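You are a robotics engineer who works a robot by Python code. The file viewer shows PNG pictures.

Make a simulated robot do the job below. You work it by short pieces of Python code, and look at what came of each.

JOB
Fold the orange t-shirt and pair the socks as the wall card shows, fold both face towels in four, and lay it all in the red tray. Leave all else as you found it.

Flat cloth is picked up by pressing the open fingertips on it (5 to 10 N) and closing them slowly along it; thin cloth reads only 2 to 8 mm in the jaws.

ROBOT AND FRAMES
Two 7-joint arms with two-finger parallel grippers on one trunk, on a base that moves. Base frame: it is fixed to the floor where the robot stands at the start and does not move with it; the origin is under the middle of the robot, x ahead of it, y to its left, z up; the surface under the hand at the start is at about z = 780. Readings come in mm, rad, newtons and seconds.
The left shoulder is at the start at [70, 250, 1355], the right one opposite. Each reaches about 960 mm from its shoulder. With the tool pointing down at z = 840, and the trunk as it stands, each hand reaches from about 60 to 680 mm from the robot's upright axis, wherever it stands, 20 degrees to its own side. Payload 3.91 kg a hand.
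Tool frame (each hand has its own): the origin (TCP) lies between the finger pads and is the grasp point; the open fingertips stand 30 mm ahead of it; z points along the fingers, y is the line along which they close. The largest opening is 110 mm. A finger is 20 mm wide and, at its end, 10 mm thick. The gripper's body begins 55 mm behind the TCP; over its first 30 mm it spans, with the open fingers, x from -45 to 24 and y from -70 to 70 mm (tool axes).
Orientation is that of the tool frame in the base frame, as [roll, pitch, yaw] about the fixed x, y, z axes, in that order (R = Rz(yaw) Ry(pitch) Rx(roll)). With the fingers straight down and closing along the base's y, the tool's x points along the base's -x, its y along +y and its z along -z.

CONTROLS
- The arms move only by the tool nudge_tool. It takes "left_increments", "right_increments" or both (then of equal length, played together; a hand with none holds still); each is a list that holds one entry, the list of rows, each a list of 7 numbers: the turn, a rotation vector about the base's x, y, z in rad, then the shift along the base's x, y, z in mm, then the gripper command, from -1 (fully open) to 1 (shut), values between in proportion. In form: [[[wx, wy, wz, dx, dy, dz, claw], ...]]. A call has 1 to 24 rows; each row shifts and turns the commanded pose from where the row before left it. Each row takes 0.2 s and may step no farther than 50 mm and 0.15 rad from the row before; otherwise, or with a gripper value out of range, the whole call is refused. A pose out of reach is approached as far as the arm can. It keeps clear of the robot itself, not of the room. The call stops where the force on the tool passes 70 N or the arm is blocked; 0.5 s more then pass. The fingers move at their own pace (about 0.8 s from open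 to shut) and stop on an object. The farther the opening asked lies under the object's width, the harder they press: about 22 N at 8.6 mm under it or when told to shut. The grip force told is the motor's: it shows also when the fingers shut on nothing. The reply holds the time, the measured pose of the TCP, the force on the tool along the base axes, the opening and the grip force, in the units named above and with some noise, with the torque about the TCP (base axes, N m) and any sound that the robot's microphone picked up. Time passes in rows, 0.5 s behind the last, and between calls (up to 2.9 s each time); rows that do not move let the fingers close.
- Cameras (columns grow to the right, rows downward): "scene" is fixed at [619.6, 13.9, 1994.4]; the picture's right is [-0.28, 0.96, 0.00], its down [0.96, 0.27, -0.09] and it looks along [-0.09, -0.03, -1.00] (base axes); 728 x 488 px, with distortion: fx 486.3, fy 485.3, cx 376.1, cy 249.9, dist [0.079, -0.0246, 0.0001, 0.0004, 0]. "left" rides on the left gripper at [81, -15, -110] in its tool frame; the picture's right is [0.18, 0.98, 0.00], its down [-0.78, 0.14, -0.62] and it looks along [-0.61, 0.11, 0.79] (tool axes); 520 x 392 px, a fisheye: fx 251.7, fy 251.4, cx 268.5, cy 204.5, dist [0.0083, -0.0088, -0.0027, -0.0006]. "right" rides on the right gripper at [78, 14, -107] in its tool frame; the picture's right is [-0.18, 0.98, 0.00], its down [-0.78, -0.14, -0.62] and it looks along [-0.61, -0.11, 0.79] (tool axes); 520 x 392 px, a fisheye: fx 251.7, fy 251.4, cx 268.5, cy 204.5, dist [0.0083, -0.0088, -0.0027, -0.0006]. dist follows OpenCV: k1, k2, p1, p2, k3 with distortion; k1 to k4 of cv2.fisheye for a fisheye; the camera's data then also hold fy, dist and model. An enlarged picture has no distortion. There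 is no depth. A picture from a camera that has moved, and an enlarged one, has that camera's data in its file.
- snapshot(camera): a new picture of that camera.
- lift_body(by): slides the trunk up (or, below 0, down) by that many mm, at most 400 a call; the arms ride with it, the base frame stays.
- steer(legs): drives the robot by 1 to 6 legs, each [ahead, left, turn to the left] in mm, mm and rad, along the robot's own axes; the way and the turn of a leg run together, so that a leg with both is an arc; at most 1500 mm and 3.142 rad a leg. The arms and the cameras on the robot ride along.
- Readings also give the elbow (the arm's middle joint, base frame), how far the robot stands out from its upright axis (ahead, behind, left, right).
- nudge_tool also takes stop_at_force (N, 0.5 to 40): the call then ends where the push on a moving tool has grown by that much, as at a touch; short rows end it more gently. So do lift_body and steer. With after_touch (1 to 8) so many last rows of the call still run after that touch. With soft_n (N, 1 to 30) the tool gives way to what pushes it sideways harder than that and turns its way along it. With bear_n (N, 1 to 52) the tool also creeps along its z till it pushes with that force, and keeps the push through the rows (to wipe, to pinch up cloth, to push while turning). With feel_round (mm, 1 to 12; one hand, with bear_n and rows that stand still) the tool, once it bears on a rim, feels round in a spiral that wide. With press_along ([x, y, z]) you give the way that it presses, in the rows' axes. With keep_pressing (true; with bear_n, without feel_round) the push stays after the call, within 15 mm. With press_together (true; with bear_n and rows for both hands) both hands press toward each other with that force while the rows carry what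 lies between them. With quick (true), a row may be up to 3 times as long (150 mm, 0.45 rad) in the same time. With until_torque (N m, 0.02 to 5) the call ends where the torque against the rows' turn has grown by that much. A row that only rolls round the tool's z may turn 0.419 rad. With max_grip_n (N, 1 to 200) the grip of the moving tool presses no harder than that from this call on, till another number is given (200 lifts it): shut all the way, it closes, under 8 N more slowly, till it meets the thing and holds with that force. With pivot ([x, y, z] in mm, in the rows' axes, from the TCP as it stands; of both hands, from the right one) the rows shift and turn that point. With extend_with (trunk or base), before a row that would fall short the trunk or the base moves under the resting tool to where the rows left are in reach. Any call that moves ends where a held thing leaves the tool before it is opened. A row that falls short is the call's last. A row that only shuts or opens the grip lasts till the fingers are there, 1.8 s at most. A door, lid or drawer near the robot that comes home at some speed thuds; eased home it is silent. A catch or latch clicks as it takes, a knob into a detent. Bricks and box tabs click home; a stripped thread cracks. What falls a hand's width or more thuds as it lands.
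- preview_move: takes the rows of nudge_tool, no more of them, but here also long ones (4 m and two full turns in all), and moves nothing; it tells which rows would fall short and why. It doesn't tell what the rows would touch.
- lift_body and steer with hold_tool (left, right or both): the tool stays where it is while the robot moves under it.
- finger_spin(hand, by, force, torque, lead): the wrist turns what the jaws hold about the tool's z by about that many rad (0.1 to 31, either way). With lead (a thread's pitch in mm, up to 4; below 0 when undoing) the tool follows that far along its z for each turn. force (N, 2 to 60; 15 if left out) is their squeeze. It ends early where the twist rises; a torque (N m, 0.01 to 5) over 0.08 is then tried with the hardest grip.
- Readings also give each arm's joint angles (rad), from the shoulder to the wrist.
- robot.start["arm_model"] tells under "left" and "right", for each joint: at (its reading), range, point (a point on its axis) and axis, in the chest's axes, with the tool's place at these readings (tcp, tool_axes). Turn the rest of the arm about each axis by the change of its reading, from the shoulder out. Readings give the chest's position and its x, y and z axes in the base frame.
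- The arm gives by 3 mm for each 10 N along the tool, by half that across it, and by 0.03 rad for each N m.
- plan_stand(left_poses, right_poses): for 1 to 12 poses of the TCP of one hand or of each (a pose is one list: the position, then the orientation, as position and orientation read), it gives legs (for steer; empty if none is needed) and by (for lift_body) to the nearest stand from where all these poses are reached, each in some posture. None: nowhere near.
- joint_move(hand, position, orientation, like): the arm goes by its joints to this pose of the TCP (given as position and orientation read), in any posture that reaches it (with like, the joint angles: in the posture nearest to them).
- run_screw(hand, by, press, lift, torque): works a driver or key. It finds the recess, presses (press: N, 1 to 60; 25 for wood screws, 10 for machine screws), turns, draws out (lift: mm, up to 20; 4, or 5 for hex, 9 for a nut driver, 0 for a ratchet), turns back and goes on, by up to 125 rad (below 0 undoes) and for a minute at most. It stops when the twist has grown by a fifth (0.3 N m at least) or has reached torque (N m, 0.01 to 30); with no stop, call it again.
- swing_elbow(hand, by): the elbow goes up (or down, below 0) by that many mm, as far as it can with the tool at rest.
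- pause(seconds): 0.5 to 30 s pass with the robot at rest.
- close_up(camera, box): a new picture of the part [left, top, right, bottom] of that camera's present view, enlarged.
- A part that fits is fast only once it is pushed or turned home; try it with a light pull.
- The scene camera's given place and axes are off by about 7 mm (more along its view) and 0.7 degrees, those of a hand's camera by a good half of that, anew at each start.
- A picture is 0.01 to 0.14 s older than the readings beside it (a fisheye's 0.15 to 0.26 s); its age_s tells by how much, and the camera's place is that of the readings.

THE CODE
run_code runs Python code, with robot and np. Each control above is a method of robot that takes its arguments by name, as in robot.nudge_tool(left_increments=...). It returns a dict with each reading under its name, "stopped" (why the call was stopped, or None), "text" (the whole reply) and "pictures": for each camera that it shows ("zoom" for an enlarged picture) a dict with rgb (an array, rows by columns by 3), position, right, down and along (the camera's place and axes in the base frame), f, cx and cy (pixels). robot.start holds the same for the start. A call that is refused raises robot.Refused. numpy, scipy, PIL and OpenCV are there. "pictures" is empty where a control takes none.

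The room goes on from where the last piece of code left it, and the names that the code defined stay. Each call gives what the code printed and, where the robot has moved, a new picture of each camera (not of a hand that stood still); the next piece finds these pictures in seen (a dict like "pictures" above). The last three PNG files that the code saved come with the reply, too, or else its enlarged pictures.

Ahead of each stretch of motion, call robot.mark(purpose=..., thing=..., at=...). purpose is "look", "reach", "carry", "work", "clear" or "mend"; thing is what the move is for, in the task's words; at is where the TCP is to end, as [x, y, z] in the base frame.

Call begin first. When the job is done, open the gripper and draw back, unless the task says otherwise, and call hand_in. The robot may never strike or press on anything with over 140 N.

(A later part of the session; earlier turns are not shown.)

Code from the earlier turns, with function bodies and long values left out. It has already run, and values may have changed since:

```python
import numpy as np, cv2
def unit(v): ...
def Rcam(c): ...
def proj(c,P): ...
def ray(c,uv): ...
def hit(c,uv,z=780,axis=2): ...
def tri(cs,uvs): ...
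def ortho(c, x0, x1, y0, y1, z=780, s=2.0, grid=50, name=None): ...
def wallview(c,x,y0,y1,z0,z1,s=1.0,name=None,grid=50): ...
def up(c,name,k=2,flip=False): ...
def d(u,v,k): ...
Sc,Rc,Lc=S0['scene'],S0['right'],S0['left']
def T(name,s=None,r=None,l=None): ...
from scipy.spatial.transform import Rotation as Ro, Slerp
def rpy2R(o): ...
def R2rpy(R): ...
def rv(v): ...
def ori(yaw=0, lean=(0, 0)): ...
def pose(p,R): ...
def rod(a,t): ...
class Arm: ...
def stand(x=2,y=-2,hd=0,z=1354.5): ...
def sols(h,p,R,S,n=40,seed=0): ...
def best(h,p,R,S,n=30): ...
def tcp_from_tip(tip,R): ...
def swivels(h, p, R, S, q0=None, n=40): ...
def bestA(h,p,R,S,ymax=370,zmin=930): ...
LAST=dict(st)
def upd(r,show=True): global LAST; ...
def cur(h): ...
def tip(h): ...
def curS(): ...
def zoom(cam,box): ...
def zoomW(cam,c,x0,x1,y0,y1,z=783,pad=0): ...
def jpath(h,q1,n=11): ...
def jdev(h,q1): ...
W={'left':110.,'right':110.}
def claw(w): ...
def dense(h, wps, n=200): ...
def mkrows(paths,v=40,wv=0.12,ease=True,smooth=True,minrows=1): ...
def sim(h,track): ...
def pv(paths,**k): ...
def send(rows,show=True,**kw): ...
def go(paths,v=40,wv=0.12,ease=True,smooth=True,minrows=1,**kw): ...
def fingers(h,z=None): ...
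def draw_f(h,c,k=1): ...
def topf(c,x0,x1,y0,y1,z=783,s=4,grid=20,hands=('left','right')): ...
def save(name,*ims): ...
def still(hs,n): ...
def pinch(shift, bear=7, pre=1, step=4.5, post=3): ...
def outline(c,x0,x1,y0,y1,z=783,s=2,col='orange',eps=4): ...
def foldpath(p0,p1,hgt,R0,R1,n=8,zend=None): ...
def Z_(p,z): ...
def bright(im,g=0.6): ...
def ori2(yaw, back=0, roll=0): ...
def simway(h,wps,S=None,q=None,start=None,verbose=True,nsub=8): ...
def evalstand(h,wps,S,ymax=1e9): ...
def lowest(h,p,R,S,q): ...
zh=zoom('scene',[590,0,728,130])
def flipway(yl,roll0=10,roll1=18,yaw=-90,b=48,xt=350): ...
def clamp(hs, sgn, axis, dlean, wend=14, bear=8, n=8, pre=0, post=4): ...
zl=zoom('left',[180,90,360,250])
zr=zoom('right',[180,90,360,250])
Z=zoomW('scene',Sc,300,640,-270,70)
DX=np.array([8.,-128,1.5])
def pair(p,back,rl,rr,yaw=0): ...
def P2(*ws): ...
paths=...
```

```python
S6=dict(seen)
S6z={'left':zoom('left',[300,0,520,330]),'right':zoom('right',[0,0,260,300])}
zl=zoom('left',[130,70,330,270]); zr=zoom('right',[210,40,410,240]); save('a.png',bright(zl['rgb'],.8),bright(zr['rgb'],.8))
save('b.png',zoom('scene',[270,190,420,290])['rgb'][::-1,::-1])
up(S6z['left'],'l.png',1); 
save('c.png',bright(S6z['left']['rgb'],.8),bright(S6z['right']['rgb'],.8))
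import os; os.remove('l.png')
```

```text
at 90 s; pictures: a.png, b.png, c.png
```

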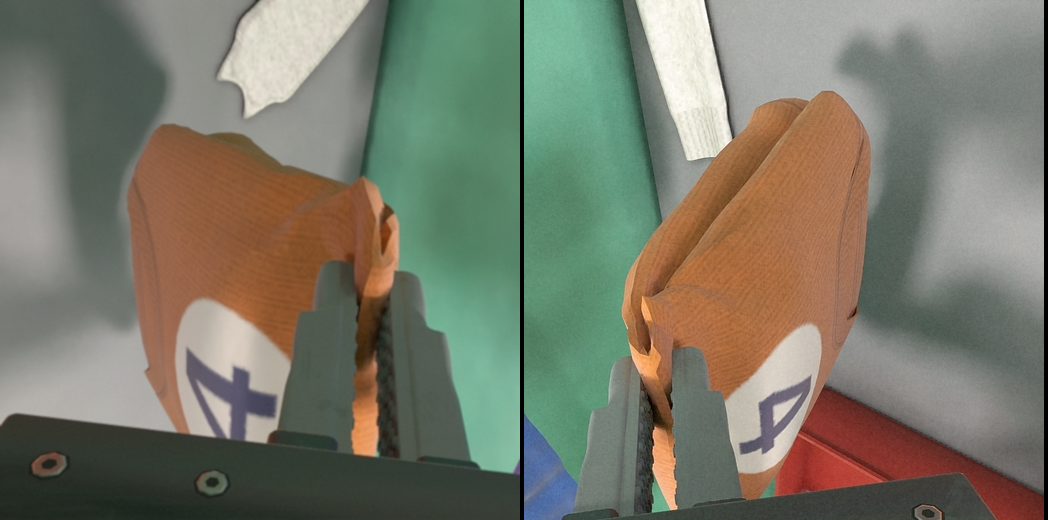

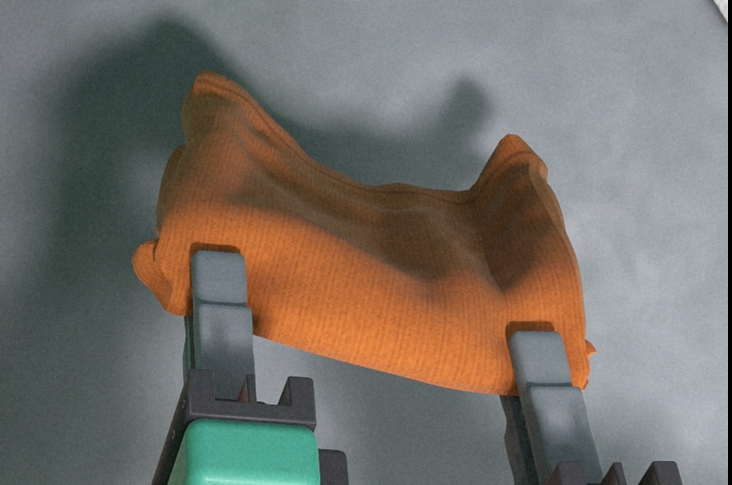

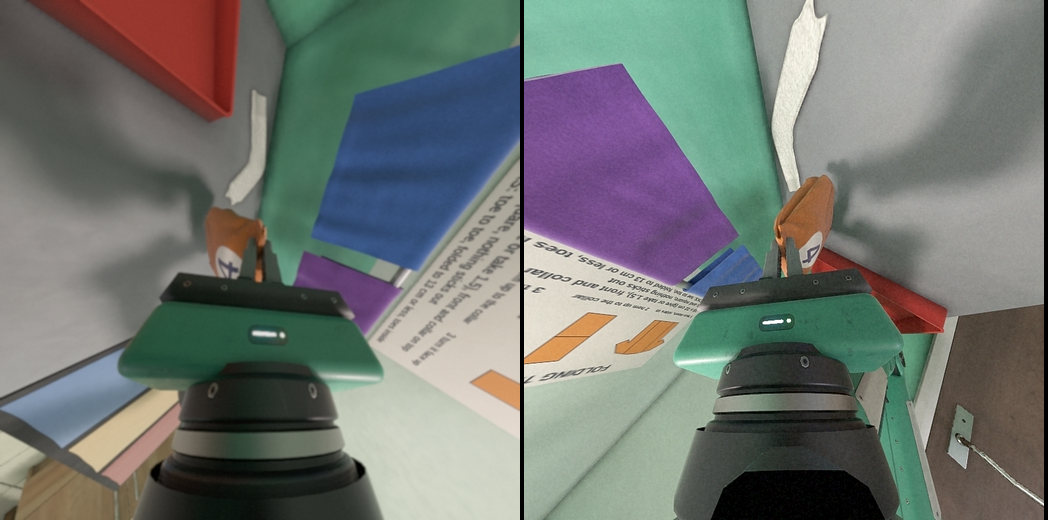

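```python
robot.mark(purpose='carry',thing='orange t-shirt (into the red tray)',at=[440,140,1072])
r=upd(robot.steer(legs=[[0,0,0.33]]))
def way(yaw0):
    return [pair([455,260,1062],46,17,22,yaw0*0.4),pair([410,372,1060],40,18,24),pair([350,375,1000],20,17,24),pair([375,375,965],14,17,24),pair([450,375,885],6,16,23),pair([530,375,808],0,16,22),pair([556,375,805],0,16,22)]
ws=way(19)
o=simway('left',[w[0] for w in ws]); simway('right',[w[1] for w in ws])
t2=lowest('left',ws[0][0][0],ws[0][0][1],curS(),o[0][0]); print('swing',t2[1][3].round())
_=simway('left',[w[0] for w in ws[1:]],None,t2[0],ws[0][0][:2])
t2=lowest('left',tip('left'),cur('left')[1],curS(),LAST['left_joint angles']); print('swing now',t2[1][3].round())
_=simway('left',[w[0] for w in ws],None,t2[0])
```

```text
t 91.4 stopped None
  left p [ 439.9  138.9 1071.8] tip [ 457.1  152.5 1051.3] o [ 2.34 -0.17  2.08] F [-0.2, -1.4, -0.5] w 7.7 g 18.5 
     elb [127.0, 293.1, 1003.1] q [ 0.46  0.16 -0.96  2.11 -0.35 -1.98 -0.7 ]
  right p [ 491.1   17.6 1072.9] tip [ 507.1   33.4 1053.1] o [-2.32  0.23 -1.  ] F [-2.1, -0.1, -0.9] w 8.2 g 18.6 
     elb [494.1, -429.0, 1273.9] q [ 1.32  0.74 -1.81  2.27  0.31 -1.14  0.16]
  base [-20.0, -74.5, 0.335] chest [-14.9, -73.6, 1353.7]
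   ['stops so far: 1']
  left tip [ 455.  260. 1062.] elb [  72.  392. 1028.] ymax 392 wr [ 313.  176. 1208.] m 0.06(j6) err 0 q [ 0.44  0.45 -0.77  2.22 -0.08 -1.75 -0.85]
  left tip [ 410.  372. 1060.] elb [ -21.  480. 1085.] ymax 480 wr [ 275.  304. 1220.] m 0.23(j4) err 0 q [ 0.33  0.78 -0.52  2.28  0.3  -1.55 -1.  ]
  left tip [ 350.  375. 1000.] elb [ -30.  487. 1091.] ymax 487 wr [ 278.  311. 1198.] m 0.23(j4) err 0 q [ 0.31  0.81 -0.56  2.24  0.47 -1.74 -1.07]
  left tip [375. 375. 965.] elb [   3.  472. 1077.] ymax 485 wr [ 324.  311. 1169.] m 0.23(j6) err 0 q [ 0.39  0.73 -0.64  2.09  0.47 -1.78 -1.12]
  left tip [450. 375. 885.] elb [  78.  431. 1059.] ymax 467 wr [ 428.  314. 1095.] m 0.24(j6) err 0 q [ 0.52  0.54 -0.75  1.67  0.44 -1.7  -1.24]
  left tip [530. 375. 808.] elb [ 167.  374. 1064.] ymax 425 wr [ 530.  314. 1019.] m 0.32(j6) err 0 q [ 0.68  0.32 -0.82  1.14  0.41 -1.55 -1.36]
  left tip [556. 375. 805.] elb [ 193.  359. 1074.] ymax 372 wr [ 556.  314. 1016.] m 0.46(j6) err 0 q [ 0.74  0.26 -0.83  1.01  0.41 -1.5  -1.39]
  right tip [ 480.  134. 1064.] elb [ 513. -295. 1242.] ymax -295 wr [ 345.   33. 1205.] m 0.27(j4) err 0 q [ 1.28  0.39 -1.73  2.11  0.33 -1.43  0.33]
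  right tip [ 418.  244. 1062.] elb [ 482. -161. 1216.] ymax -161 wr [ 289.  154. 1215.] m 0.43(j4) err 0 q [ 1.22  0.04 -1.65  1.87  0.42 -1.58  0.43]
  right tip [ 358.  247. 1002.] elb [ 461. -170. 1164.] ymax -162 wr [ 289.  157. 1190.] m 0.44(j6) err 0 q [ 1.08  0.04 -1.58  1.83  0.59 -1.46  0.46]
  right tip [383. 247. 966.] elb [ 460. -191. 1152.] ymax -173 wr [ 334.  157. 1161.] m 0.45(j2) err 0 q [ 1.04  0.09 -1.56  1.74  0.66 -1.32  0.38]
  right tip [458. 247. 886.] elb [ 454. -206. 1136.] ymax -195 wr [ 437.  161. 1088.] m 0.50(j2) err 0 q [ 0.99  0.12 -1.53  1.44  0.85 -1.08  0.12]
  right tip [538. 247. 810.] elb [ 436. -174. 1125.] ymax -174 wr [ 538.  165. 1013.] m 0.43(j2) err 0 q [ 0.96  0.03 -1.48  0.98  1.12 -0.92 -0.3 ]
  right tip [564. 247. 806.] elb [ 435. -162. 1129.] ymax -162 wr [ 564.  165. 1010.] m 0.40(j2) err 0 q [ 0.97  0.   -1.45  0.87  1.18 -0.91 -0.4 ]
swing [ 38. 175. 961.]
  left tip [ 410.  372. 1060.] elb [ 12. 258. 963.] ymax 258 wr [ 275.  304. 1220.] m 0.23(j4) err 0 q [ 0.12  0.14 -0.04  2.28 -0.   -1.66 -1.71]
  left tip [ 350.  375. 1000.] elb [ -8. 274. 965.] ymax 274 wr [ 278.  311. 1198.] m 0.09(j6) err 0 q [ 0.09  0.19 -0.06  2.24 -0.01 -1.91 -1.77]
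  left tip [375. 375. 965.] elb [ 15. 276. 968.] ymax 276 wr [ 324.  311. 1169.] m 0.09(j6) err 0 q [ 0.15  0.18 -0.12  2.09 -0.05 -1.91 -1.77]
  left tip [450. 375. 885.] elb [ 78. 271. 980.] ymax 275 wr [ 428.  314. 1095.] m 0.11(j6) err 0 q [ 0.3   0.12 -0.2   1.67 -0.09 -1.8  -1.75]
  left tip [530. 375. 808.] elb [ 163.  265. 1015.] ymax 271 wr [ 530.  314. 1019.] m 0.23(j6) err 0 q [ 0.51  0.04 -0.24  1.14 -0.12 -1.6  -1.71]
  left tip [556. 375. 805.] elb [ 189.  263. 1032.] ymax 265 wr [ 556.  314. 1016.] m 0.41(j6) err 0 q [ 0.59  0.01 -0.25  1.01 -0.13 -1.55 -1.7 ]
swing now [ 63. 155. 967.]
  left tip [ 455.  260. 1062.] elb [ 41. 241. 965.] ymax 241 wr [ 313.  176. 1208.] m 0.26(j6) err 0 q [ 0.18  0.09 -0.44  2.22 -0.33 -1.65 -1.31]
  left tip [ 410.  372. 1060.] elb [ -6. 323. 980.] ymax 323 wr [ 275.  304. 1220.] m 0.23(j4) err 0 q [ 0.14  0.31 -0.14  2.28  0.08 -1.65 -1.52]
  left tip [ 350.  375. 1000.] elb [-23. 336. 984.] ymax 336 wr [ 278.  311. 1198.] m 0.11(j6) err 0 q [ 0.11  0.36 -0.16  2.24  0.13 -1.9  -1.57]
  left tip [375. 375. 965.] elb [  4. 335. 985.] ymax 336 wr [ 324.  311. 1169.] m 0.10(j6) err 0 q [ 0.18  0.34 -0.23  2.09  0.1  -1.91 -1.58]
  left tip [450. 375. 885.] elb [ 72. 320. 993.] ymax 333 wr [ 428.  314. 1095.] m 0.11(j6) err 0 q [ 0.33  0.25 -0.33  1.67  0.06 -1.8  -1.6 ]
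  left tip [530. 375. 808.] elb [ 160.  298. 1023.] ymax 318 wr [ 530.  314. 1019.] m 0.23(j6) err 0 q [ 0.54  0.13 -0.4   1.14  0.03 -1.6  -1.61]
  left tip [556. 375. 805.] elb [ 187.  292. 1038.] ymax 297 wr [ 556.  314. 1016.] m 0.41(j6) err 0 q [ 0.61  0.09 -0.41  1.01  0.02 -1.55 -1.61]
at 91 s; pictures: scene, right, left
```

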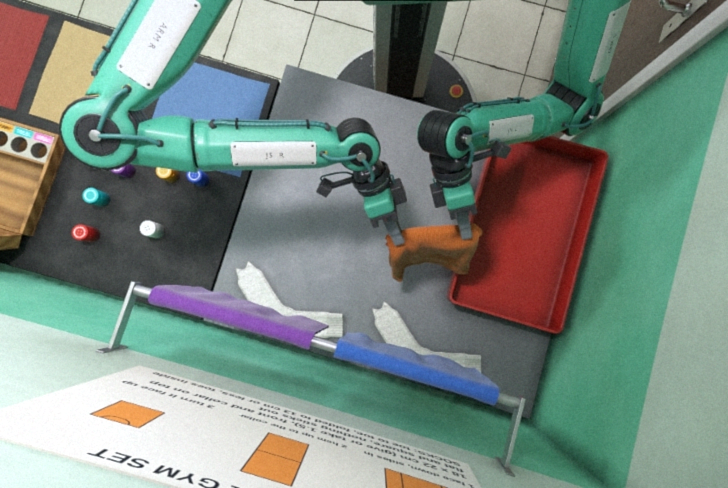

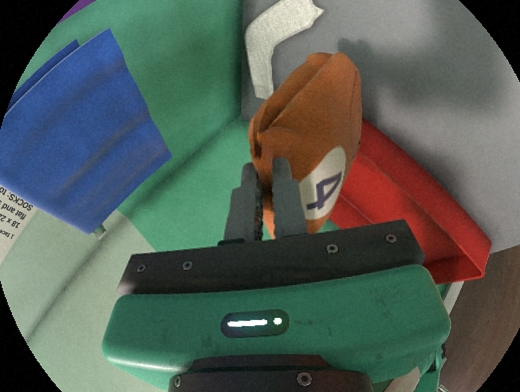

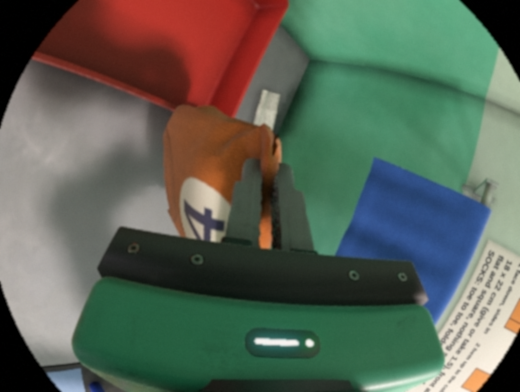

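```python
S7=dict(seen); S7z={'left':zoom('left',[330,130,510,330]),'right':zoom('right',[0,10,200,250])}
paths=P2(pair([465,215,1060],48,17,22,10))
if pv(paths,v=22,wv=0.07):
    r=go(paths,v=22,wv=0.07,show=False); print(LAST['left_elbow'])
    r=upd(robot.swing_elbow(hand='left',by=-90))
ws=[pair([430,330,1060],44,18,24,2),pair([380,375,1045],36,18,24),pair([350,375,1000],27,17,24),pair([375,375,965],21,17,24),pair([450,375,885],12,16,23),pair([530,375,808],2,16,22),pair([556,375,805],0,16,22)]
o=simway('left',[w[0] for w in ws])
```

```text
rows 4
  sim left elb end [  98.  356. 1018.] ymax 356.0 zmin 1004.0 margin 0.04 err 0.3 q [ 0.46  0.34 -0.87  2.18 -0.21 -1.81 -0.79]
  sim right elb end [ 509. -353. 1249.] ymax -353.0 zmin 1249.0 margin 0.26 err 0.2 q [ 1.28  0.53 -1.76  2.19  0.26 -1.34  0.29]
  preview: every row is in reach
[98.0, 356.9, 1016.8]
t 97.3 stopped None
  left p [ 445.7  203.4 1078.6] tip [ 465.2  215.9 1059.5] o [ 2.28 -0.2   1.97] F [0.0, -0.9, 0.1] w 7.7 g 18.9 
     elb [46.0, 201.0, 962.0] q [ 0.16 -0.   -0.55  2.19 -0.51 -1.64 -1.24]
  right p [ 476.8   76.9 1079.9] tip [ 495.2   91.5 1061.3] o [-2.26  0.25 -1.1 ] F [-1.7, -0.3, -1.2] w 8.2 g 18.8 
     elb [509.9, -349.9, 1249.1] q [ 1.28  0.53 -1.76  2.2   0.26 -1.35  0.29]
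  base [-20.0, -74.5, 0.335] chest [-15.1, -72.4, 1353.8]
   ['left hand out of reach, approached as far as the arm can: row 1', 'stops so far: 1']
  left tip [ 430.  330. 1060.] elb [  8. 288. 969.] ymax 288 wr [ 287.  257. 1211.] m 0.24(j4) err 0 q [ 0.14  0.22 -0.25  2.28 -0.09 -1.61 -1.45]
  left tip [ 380.  375. 1045.] elb [-28. 322. 978.] ymax 322 wr [ 257.  307. 1214.] m 0.19(j4) err 0 q [ 0.08  0.33 -0.11  2.32  0.09 -1.7  -1.55]
  left tip [ 350.  375. 1000.] elb [-51. 323. 978.] ymax 323 wr [ 254.  311. 1188.] m 0.20(j4) err 0 q [ 0.03  0.35 -0.12  2.29  0.11 -1.76 -1.57]
  left tip [375. 375. 965.] elb [-22. 323. 978.] ymax 323 wr [ 300.  311. 1161.] m 0.23(j6) err 0 q [ 0.1   0.33 -0.19  2.14  0.08 -1.78 -1.58]
  left tip [450. 375. 885.] elb [ 51. 312. 984.] ymax 322 wr [ 406.  314. 1092.] m 0.23(j6) err 0 q [ 0.27  0.25 -0.3   1.74  0.04 -1.71 -1.6 ]
  left tip [530. 375. 808.] elb [ 153.  294. 1017.] ymax 311 wr [ 523.  314. 1019.] m 0.31(j6) err 0 q [ 0.52  0.12 -0.37  1.18  0.   -1.58 -1.61]
  left tip [556. 375. 805.] elb [ 187.  289. 1037.] ymax 294 wr [ 556.  314. 1017.] m 0.43(j6) err 0 q [ 0.61  0.08 -0.38  1.01  0.   -1.55 -1.62]
at 97 s; pictures: scene, right, left, 161_zoom.png, 162_zoom.png
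```

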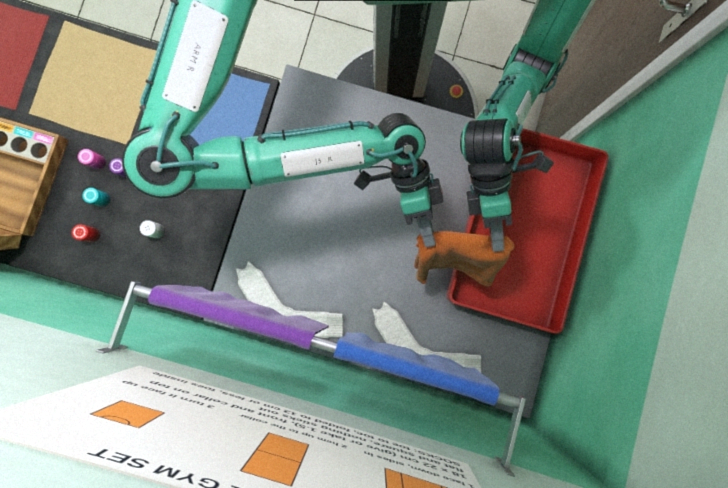

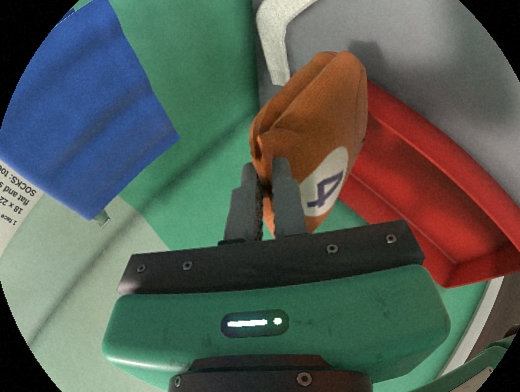

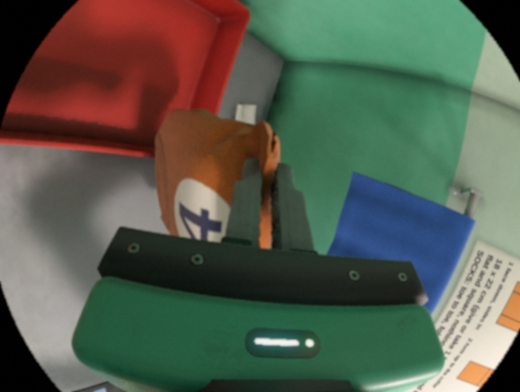

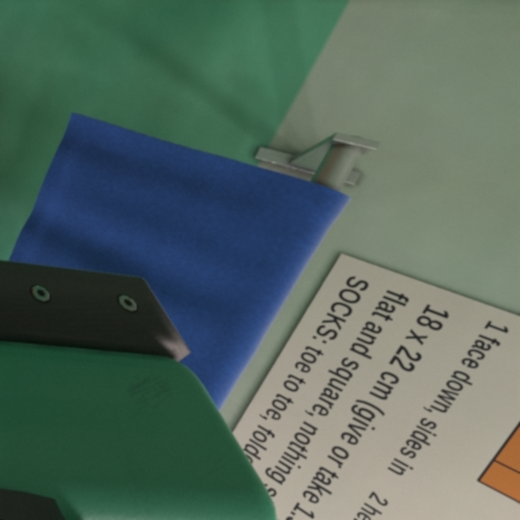

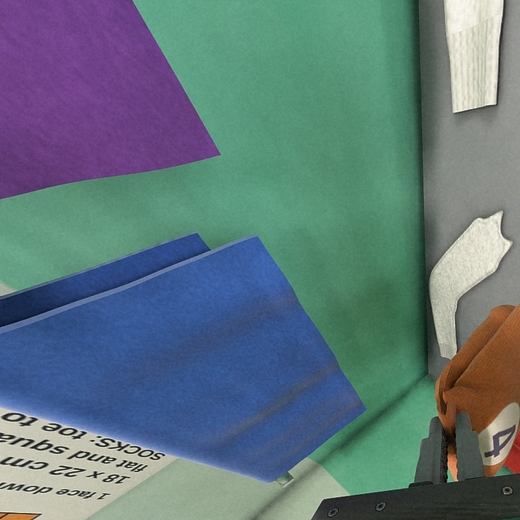

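```python
S8=dict(seen)
def vline(obs):
    A=[];b=[]
    for c,uv in obs:
        dd=ray(c,uv)[0][:2]; n=unit([-dd[1],dd[0]]); A.append(n); b.append(n@np.array(c['position'])[:2])
    A=np.array(A);b=np.array(b); x=np.linalg.lstsq(A,b,rcond=None)[0]; return x.round(),(A@x-b).round(1)
print(vline([(S8['left'],(330,62)),(S8['left'],(400,68)),(S7['left'],(350,63)),(S7['left'],(420,73)),(S6z['left'],(290,46)),(S6z['left'],(380,8)),(Sc,d(1160,930,2)),(Sc,d(1100,878,2)),(S8['right'],(200,165)),(S7['right'],(190,150))]))
print(tri([S8['left'],S7['left'],Sc],[(285,60),(310,60),d(1060,836,2)]))
for c,uv in [(S8['left'],(247,10)),]: print(hit(c,uv,838))
print(hit(S8['left'],[(0,143),(150,152)],838))
```

```text
(array([821., 469.]), array([  0.7,  -6.5,   0.8,  -7. ,  -1.5,  24. ,  -1.4,  -2.8, -18.7,
        11.8]))
(array([801.79072436, 454.15855579, 770.7878468 ]), [array([-0.5,  1.5]), array([ 0.1, -0.6]), array([1.1, 0.2])])
[[584.3301945  454.07132977 838.        ]]
[[290.51226279 182.41285104 838.        ]
 [495.39002962 188.01316542 838.        ]]
at 97 s; pictures: none, as the robot has not moved
```

```python
paths=P2(pair([430,325,1060],44,18,24,2),pair([375,371,1045],35,18,24),pair([345,374,995],26,17,24))
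robot.mark(purpose='carry',thing='orange t-shirt (into the red tray)',at=[332,365,1020])
if pv(paths,v=20,wv=0.07):
    r=go(paths,v=20,wv=0.07)
    zl=zoom('left',[130,70,330,270]); zr=zoom('right',[210,40,410,240]); save('a.png',bright(zl['rgb'],.8),bright(zr['rgb'],.8))
    Z=zoomW('scene',Sc,200,620,150,490,z=800); save('b.png',bright(ortho(Z,200,620,160,500,z=800,s=2,grid=20),.8))
```

```text
rows 14
  sim left elb end [-55. 321. 978.] ymax 323.0 zmin 963.0 margin 0.18 err 0.3 q [ 0.01  0.35 -0.12  2.29  0.11 -1.76 -1.58]
  sim right elb end [ 455. -161. 1161.] ymax -155.0 zmin 1161.0 margin 0.32 err 0.3 q [ 1.07  0.02 -1.63  1.85  0.48 -1.51  0.49]
  preview: every row is in reach
t 101.3 stopped None
  left p [ 331.5  365.3 1021.9] tip [344.1 373.9 996.1] o [ 2.67 -0.26  1.7 ] F [-0.1, -1.7, -0.4] w 7.7 g 18.5 
     elb [-55.9, 319.1, 977.1] q [ 0.01  0.34 -0.12  2.3   0.11 -1.78 -1.58]
  right p [ 340.7  232.7 1021.8] tip [352.8 244.8 997.2] o [-2.65  0.37 -1.38] F [-1.2, 0.2, -0.8] w 8.0 g 18.0 
     elb [455.1, -161.9, 1158.0] q [ 1.06  0.02 -1.63  1.86  0.47 -1.53  0.48]
  base [-20.0, -74.5, 0.335] chest [-16.5, -70.6, 1353.4]
   ["left joints allow a turn about the tool's z of: [2.269, -1.396]", "right joints allow a turn about the tool's z of: [2.269, -3.142]", 'stops so far: 1']
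at 102 s; pictures: scene, right, left, a.png, b.png
```

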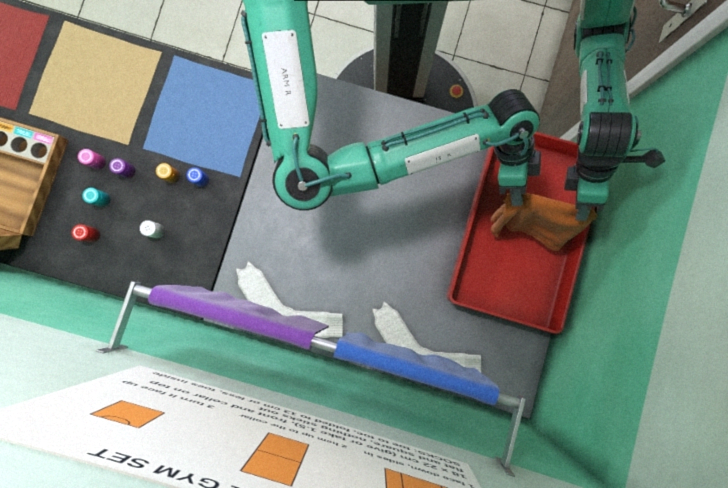

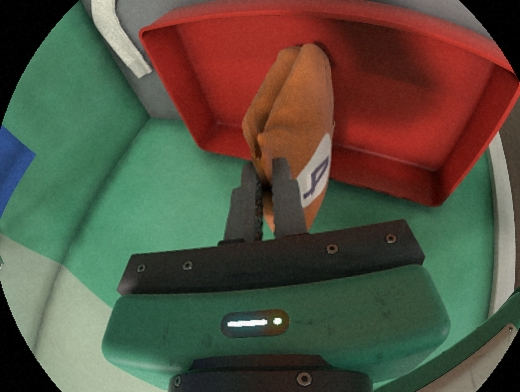

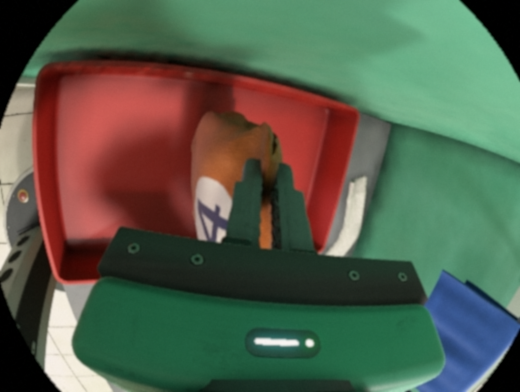

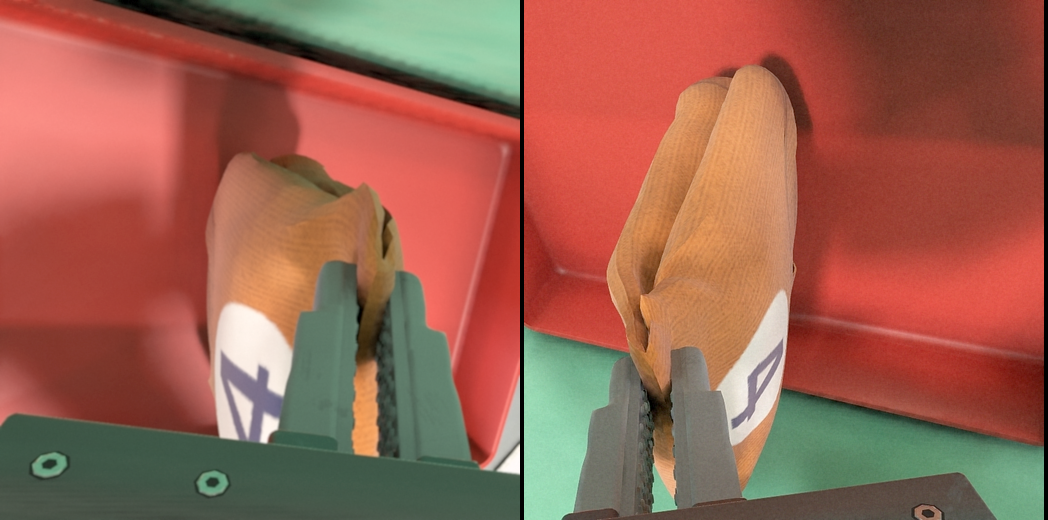

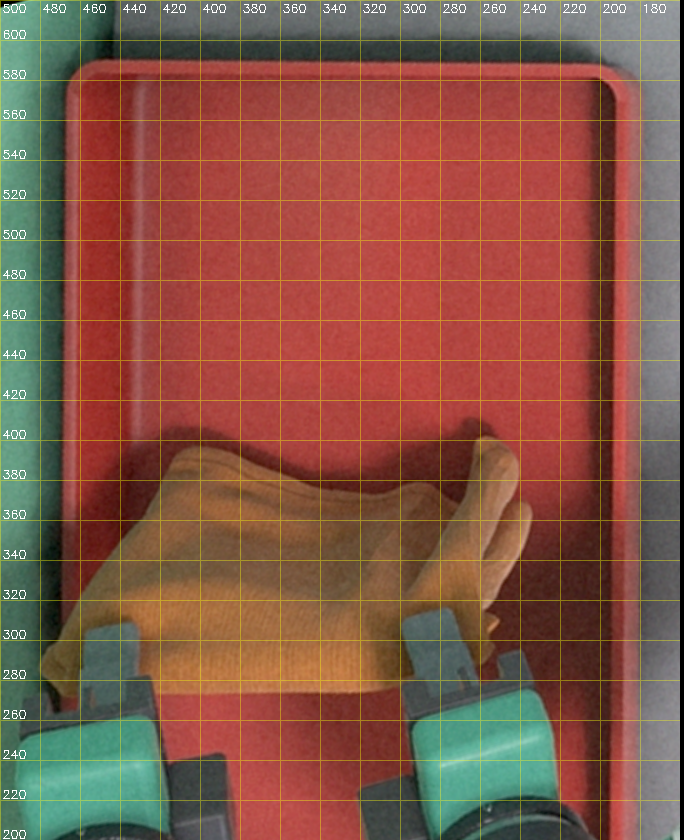

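```python
paths={'left':[([335,368,992],ori2(-90,21,12),None)],'right':[([343,238,993.5],ori2(90,10,12),None)]}
robot.mark(purpose='carry',thing='orange t-shirt (into the red tray)',at=[325,362,1019])
if pv(paths,v=10,wv=0.06):
    r=go(paths,v=10,wv=0.06)
    zl=zoom('left',[130,70,330,270]); zr=zoom('right',[210,40,410,240]); save('a.png',bright(zl['rgb'],.8),bright(zr['rgb'],.8))
    Z=zoomW('scene',Sc,200,620,150,490,z=800); save('b.png',bright(ortho(Z,200,620,160,500,z=800,s=2,grid=20),.8))
```

```text
rows 7
  sim left elb end [-43. 324. 977.] ymax 324.0 zmin 976.0 margin 0.13 err 0.1 q [ 0.05  0.34 -0.09  2.27  0.21 -1.88 -1.61]
  sim right elb end [ 446. -147. 1157.] ymax -147.0 zmin 1157.0 margin 0.39 err 0.2 q [ 1.05 -0.02 -1.48  1.73  0.82 -1.61  0.4 ]
  preview: every row is in reach
t 103.7 stopped None
  left p [ 324.3  362.4 1019.4] tip [334.8 368.6 992. ] o [ 2.77 -0.2   1.65] F [-0.3, -1.4, -0.1] w 7.5 g 17.7 
     elb [-45.9, 323.9, 979.0] q [ 0.04  0.35 -0.09  2.29  0.21 -1.87 -1.61]
  right p [ 338.5  232.1 1022.4] tip [343.5 238.4 993.5] o [-2.97  0.21 -1.54] F [-0.4, 0.7, -0.5] w 7.8 g 17.3 
     elb [448.2, -148.1, 1158.0] q [ 1.05 -0.02 -1.49  1.74  0.82 -1.61  0.41]
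  base [-20.0, -74.5, 0.335] chest [-16.2, -70.2, 1354.2]
   ["left joints allow a turn about the tool's z of: [2.094, -1.396]", "right joints allow a turn about the tool's z of: [2.094, -3.142]", 'stops so far: 1']
at 104 s; pictures: scene, right, left, a.png, b.png
```

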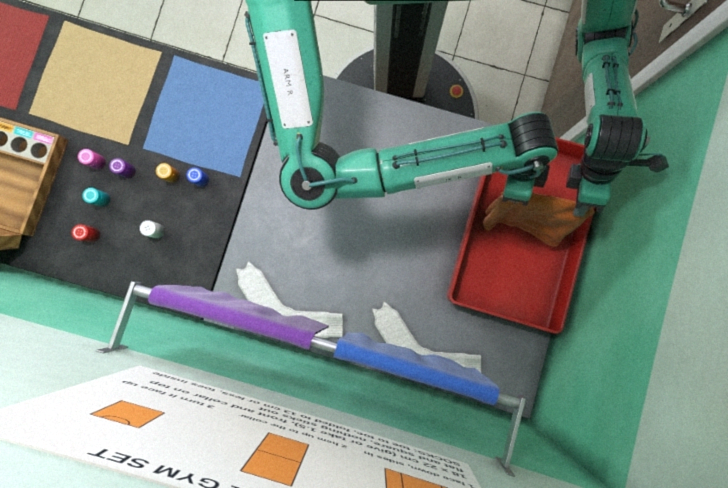

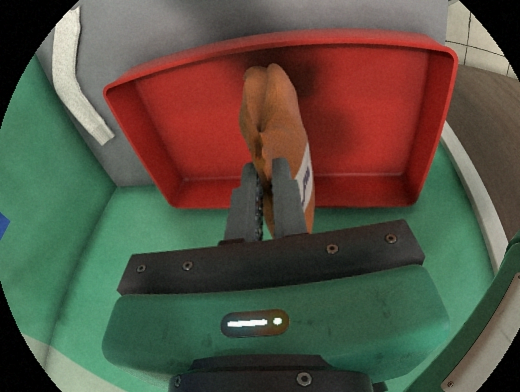

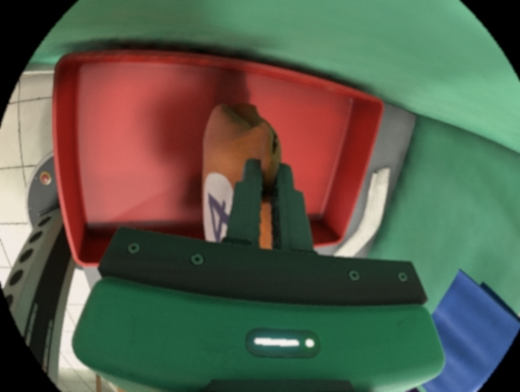

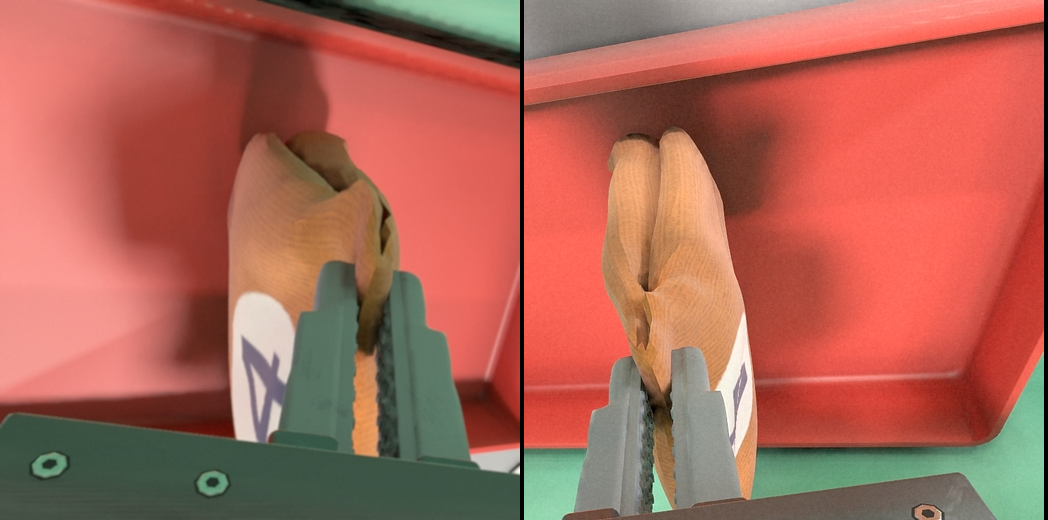

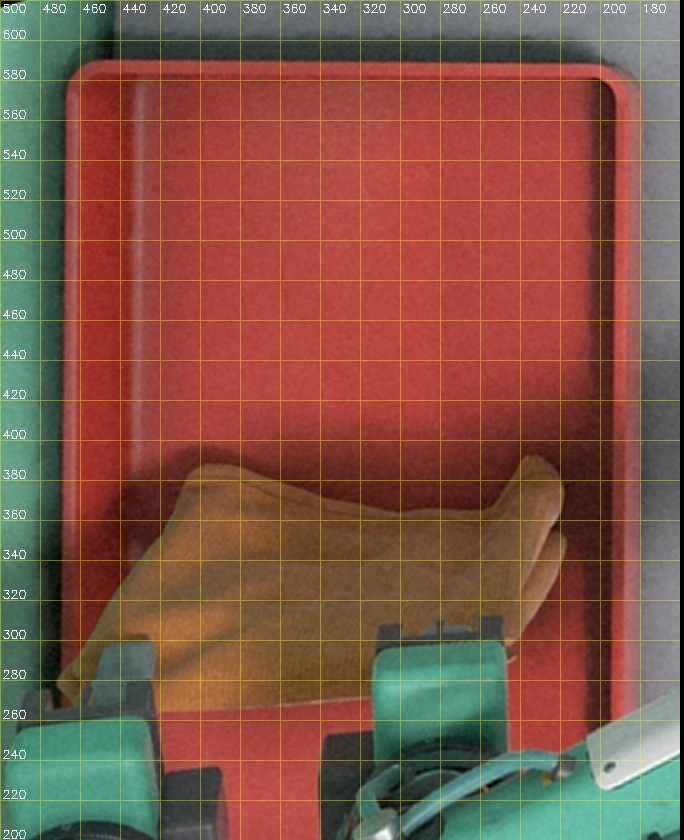

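```python
print(tri([zh,S6z['right']],[(466,44),(962-524,440)]))
print(tri([zh,S6z['right']],[(371,160),(966-524,467)]))
print(hit(zh,(378,15),1030).round(),hit(S6z['right'],(1020-524,482),1030).round())
wl=[([290,368,992],ori2(-90,24,12)),([325,368,972],ori2(-90,21,12)),([375,368,950],ori2(-90,19,12)),([450,368,880],ori2(-90,11,12)),([525,368,812],ori2(-90,0,12)),([550,368,810],ori2(-90,0,12))]
_=simway('left',wl)
t2=lowest('left',tip('left'),cur('left')[1],curS(),LAST['left_joint angles']); print('swing now',t2[1][3].round())
_=simway('left',wl,None,t2[0])
```

```text
(array([-102.42418833,  465.34389264, 1016.47853869]), [array([ 1.7, 17.8]), array([4.6, 5. ])])
(array([ -24.88823276,  394.44361818, 1065.83119929]), [array([-10.4, -50.4]), array([-15.3, -17. ])])
[[-105.  406. 1030.]] [[ -36.  272. 1030.]]
  left tip [290. 368. 992.] elb [-104.  316.  981.] ymax 325 wr [ 202.  322. 1189.] m 0.12(j4) err 0 q [-0.11  0.37 -0.01  2.39  0.24 -1.79 -1.61]
  left tip [325. 368. 972.] elb [-67. 319. 977.] ymax 319 wr [ 248.  322. 1173.] m 0.13(j4) err 0 q [-0.02  0.35 -0.09  2.27  0.2  -1.81 -1.61]
  left tip [375. 368. 950.] elb [-20. 318. 976.] ymax 319 wr [ 305.  322. 1154.] m 0.20(j6) err 0 q [ 0.1   0.31 -0.16  2.1   0.16 -1.79 -1.61]
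  left tip [450. 368. 880.] elb [ 54. 310. 983.] ymax 317 wr [ 409.  322. 1091.] m 0.23(j6) err 0 q [ 0.28  0.23 -0.27  1.72  0.1  -1.72 -1.62]
  left tip [525. 368. 812.] elb [ 155.  296. 1019.] ymax 309 wr [ 525.  322. 1027.] m 0.29(j6) err 0 q [ 0.53  0.12 -0.35  1.18  0.06 -1.63 -1.64]
  left tip [550. 368. 810.] elb [ 181.  292. 1034.] ymax 295 wr [ 550.  322. 1025.] m 0.38(j6) err 0 q [ 0.59  0.09 -0.36  1.06  0.06 -1.59 -1.64]
swing now [ -1. 205. 955.]
  left tip [290. 368. 992.] elb [-51. 189. 954.] ymax 203 wr [ 202.  322. 1189.] m 0.11(j6) err 0 q [-0.08  0.01  0.17  2.39  0.03 -1.85 -2.01]
  left tip [325. 368. 972.] elb [-23. 196. 954.] ymax 196 wr [ 248.  322. 1173.] m 0.13(j4) err 0 q [-0.01  0.    0.11  2.27 -0.04 -1.84 -1.99]
  left tip [375. 368. 950.] elb [ 15. 202. 957.] ymax 202 wr [ 305.  322. 1154.] m 0.17(j6) err 0 q [ 0.08 -0.01  0.05  2.1  -0.09 -1.8  -1.96]
  left tip [450. 368. 880.] elb [ 76. 212. 970.] ymax 212 wr [ 409.  322. 1091.] m 0.22(j6) err 0 q [ 0.24 -0.03 -0.02  1.72 -0.17 -1.71 -1.91]
  left tip [525. 368. 812.] elb [ 167.  229. 1011.] ymax 229 wr [ 525.  322. 1027.] m 0.31(j6) err 0 q [ 0.49 -0.06 -0.06  1.18 -0.23 -1.61 -1.84]
  left tip [550. 368. 810.] elb [ 190.  233. 1027.] ymax 233 wr [ 550.  322. 1025.] m 0.33(j2) err 0 q [ 0.56 -0.07 -0.06  1.06 -0.24 -1.57 -1.82]
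at 104 s; pictures: none, as the robot has not moved
```

```python
robot.mark(purpose='carry',thing='orange t-shirt (lay it face up in the red tray)',at=[385,362,960])
r=upd(robot.swing_elbow(hand='left',by=-18),False); print(LAST['left_elbow'])
def pr(x,z,bl,br,y=368): return (([x,y,z],ori2(-90,bl,12),None),([x+8,y-130,z+1.5],ori2(90,br,12),None))
paths=P2(pr(285,994,25,10))
r=go(paths,v=12,wv=0.06,show=False); print(LAST['left_elbow'])
paths=P2(pr(305,980,23,8),pr(345,968,21,5),pr(395,938,17,2))
r=go(paths,v=14,wv=0.06)
zl=zoom('left',[110,50,330,270]); zr=zoom('right',[210,40,430,260]); save('a.png',bright(zl['rgb'],.8),bright(zr['rgb'],.8))
Z=zoomW('scene',Sc,200,620,150,490,z=800); save('b.png',bright(ortho(Z,200,620,160,500,z=800,s=2,grid=20),.8))
```

```text
[-28.9, 267.9, 962.0]
[-93.1, 252.0, 963.0]
t 109.4 stopped None
  left p [386.5 361.4 966.2] tip [395.3 367.5 938.2] o [ 2.83 -0.2   1.63] F [-0.5, -1.4, -0.4] w 7.5 g 18.1 
     elb [9.9, 262.9, 963.2] q [ 0.12  0.15 -0.08  2.04  0.03 -1.8  -1.77]
  right p [401.5 231.8 969. ] tip [402.6 237.9 939.7] o [-3.1   0.21 -1.56] F [-0.5, 0.8, -0.2] w 7.8 g 17.7 
     elb [448.0, -175.0, 1139.9] q [ 1.    0.04 -1.44  1.54  0.92 -1.45  0.19]
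  base [-20.0, -74.5, 0.335] chest [-15.5, -70.7, 1353.2]
   ["left joints allow a turn about the tool's z of: [2.094, -1.047]", "right joints allow a turn about the tool's z of: [2.094, -3.316]", 'stops so far: 1']
at 110 s; pictures: scene, right, left, a.png, b.png
```

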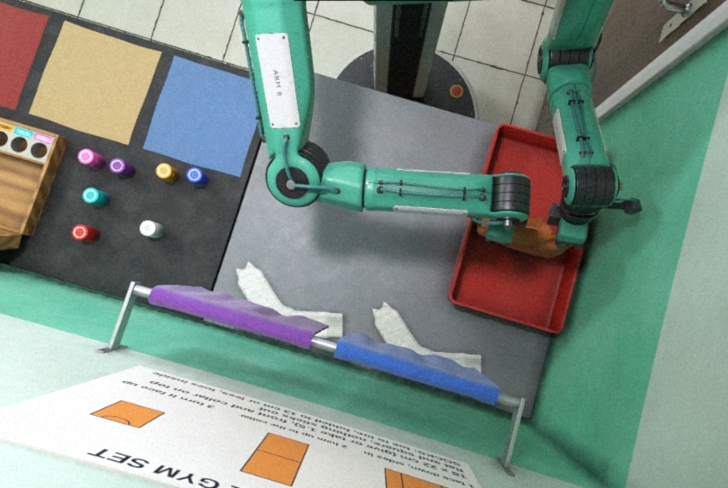

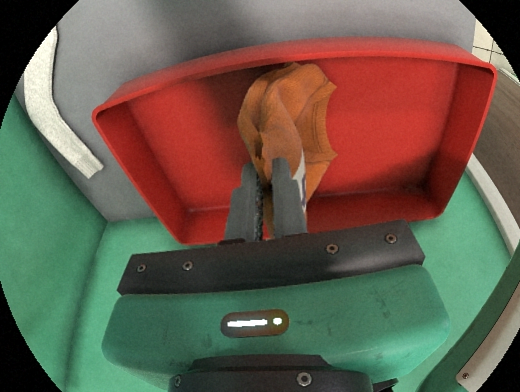

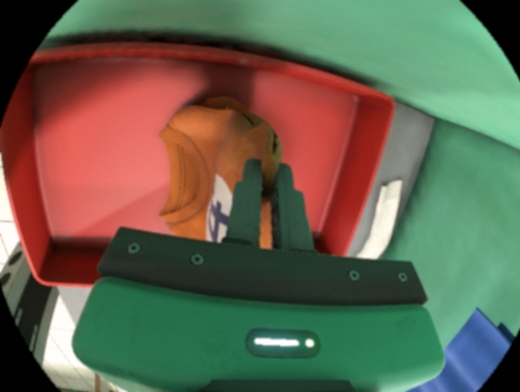

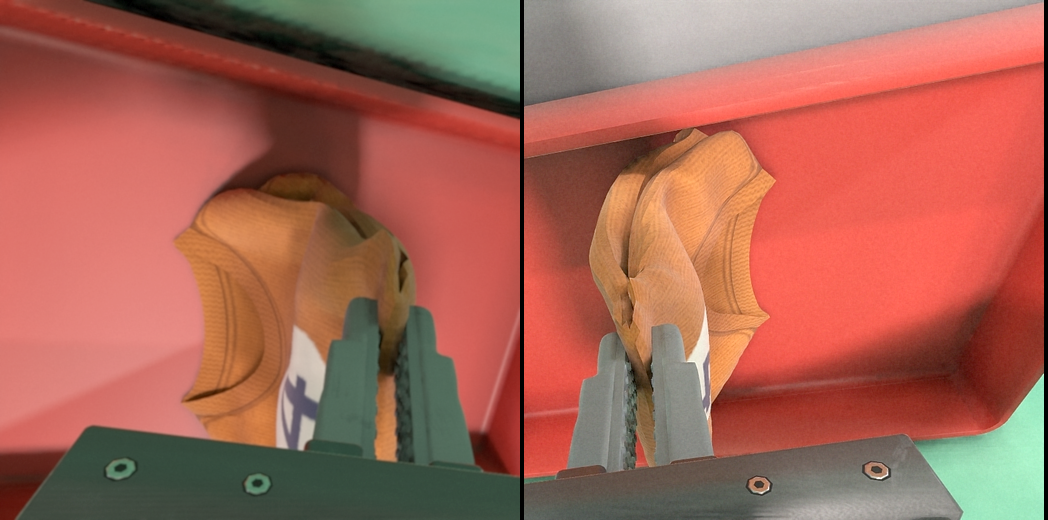

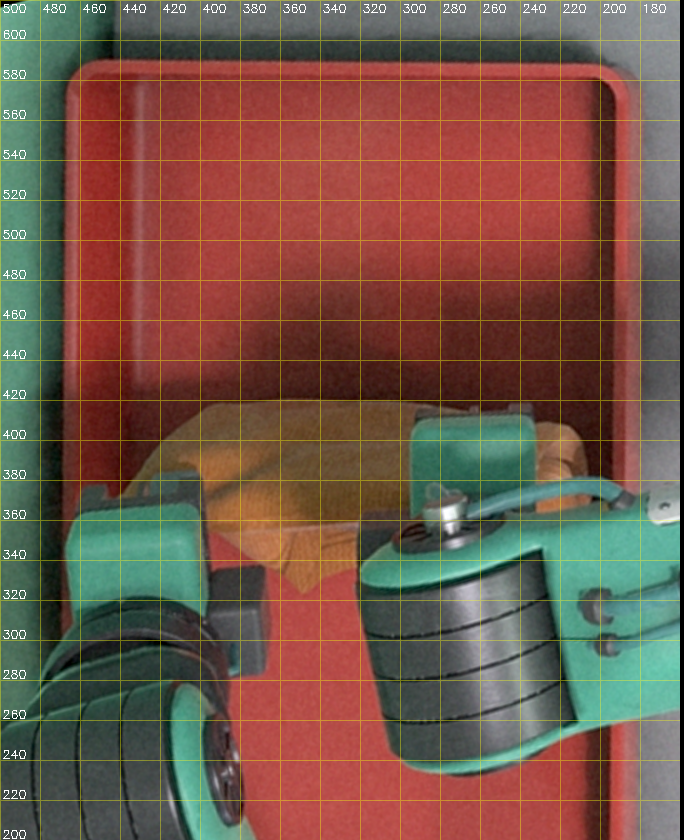

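```python
paths=P2(pr(445,890,11,0,370),pr(495,838,3,-5,371),pr(528,808,-6,-8,372))
robot.mark(purpose='carry',thing='orange t-shirt (lay it face up in the red tray)',at=[531,366,837])
if pv(paths,v=15,wv=0.06):
    r=go(paths,v=15,wv=0.06)
    zl=zoom('left',[60,50,330,270]); zr=zoom('right',[210,40,480,260]); save('a.png',bright(zl['rgb'],.8),bright(zr['rgb'],.8))
    Z=zoomW('scene',Sc,200,620,150,490,z=800); save('b.png',bright(ortho(Z,200,620,160,500,z=800,s=2,grid=20),.8))
```

```text
rows 14
  sim left elb end [ 184.  269. 1028.] ymax 269.0 zmin 963.0 margin 0.21 err 0.1 q [ 0.58  0.03 -0.23  1.05 -0.08 -1.68 -1.75]
  sim right elb end [ 418. -127. 1128.] ymax -127.0 zmin 1126.0 margin 0.31 err 0.3 q [ 0.96 -0.09 -1.34  0.76  1.17 -1.18 -0.44]
  preview: every row is in reach
t 113.1 stopped None
  left p [531.3 365.5 837.3] tip [528.1 371.8 808.2] o [-3.03 -0.21  1.54] F [-0.8, -0.9, 0.3] w 7.5 g 18.2 
     elb [182.0, 269.3, 1028.0] q [ 0.57  0.03 -0.24  1.07 -0.08 -1.69 -1.74]
  right p [540.7 235.6 838.6] tip [536.7 241.8 809.5] o [ 3.    0.21 -1.6 ] F [-0.6, 0.4, 0.5] w 7.8 g 17.7 
     elb [420.1, -132.9, 1128.1] q [ 0.95 -0.08 -1.34  0.79  1.15 -1.18 -0.42]
  base [-20.0, -74.5, 0.335] chest [-14.5, -70.6, 1354.0]
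   ["left joints allow a turn about the tool's z of: [1.571, -2.269]", "right joints allow a turn about the tool's z of: [2.094, -2.618]", 'stops so far: 1']
at 114 s; pictures: scene, right, left, a.png, b.png
```

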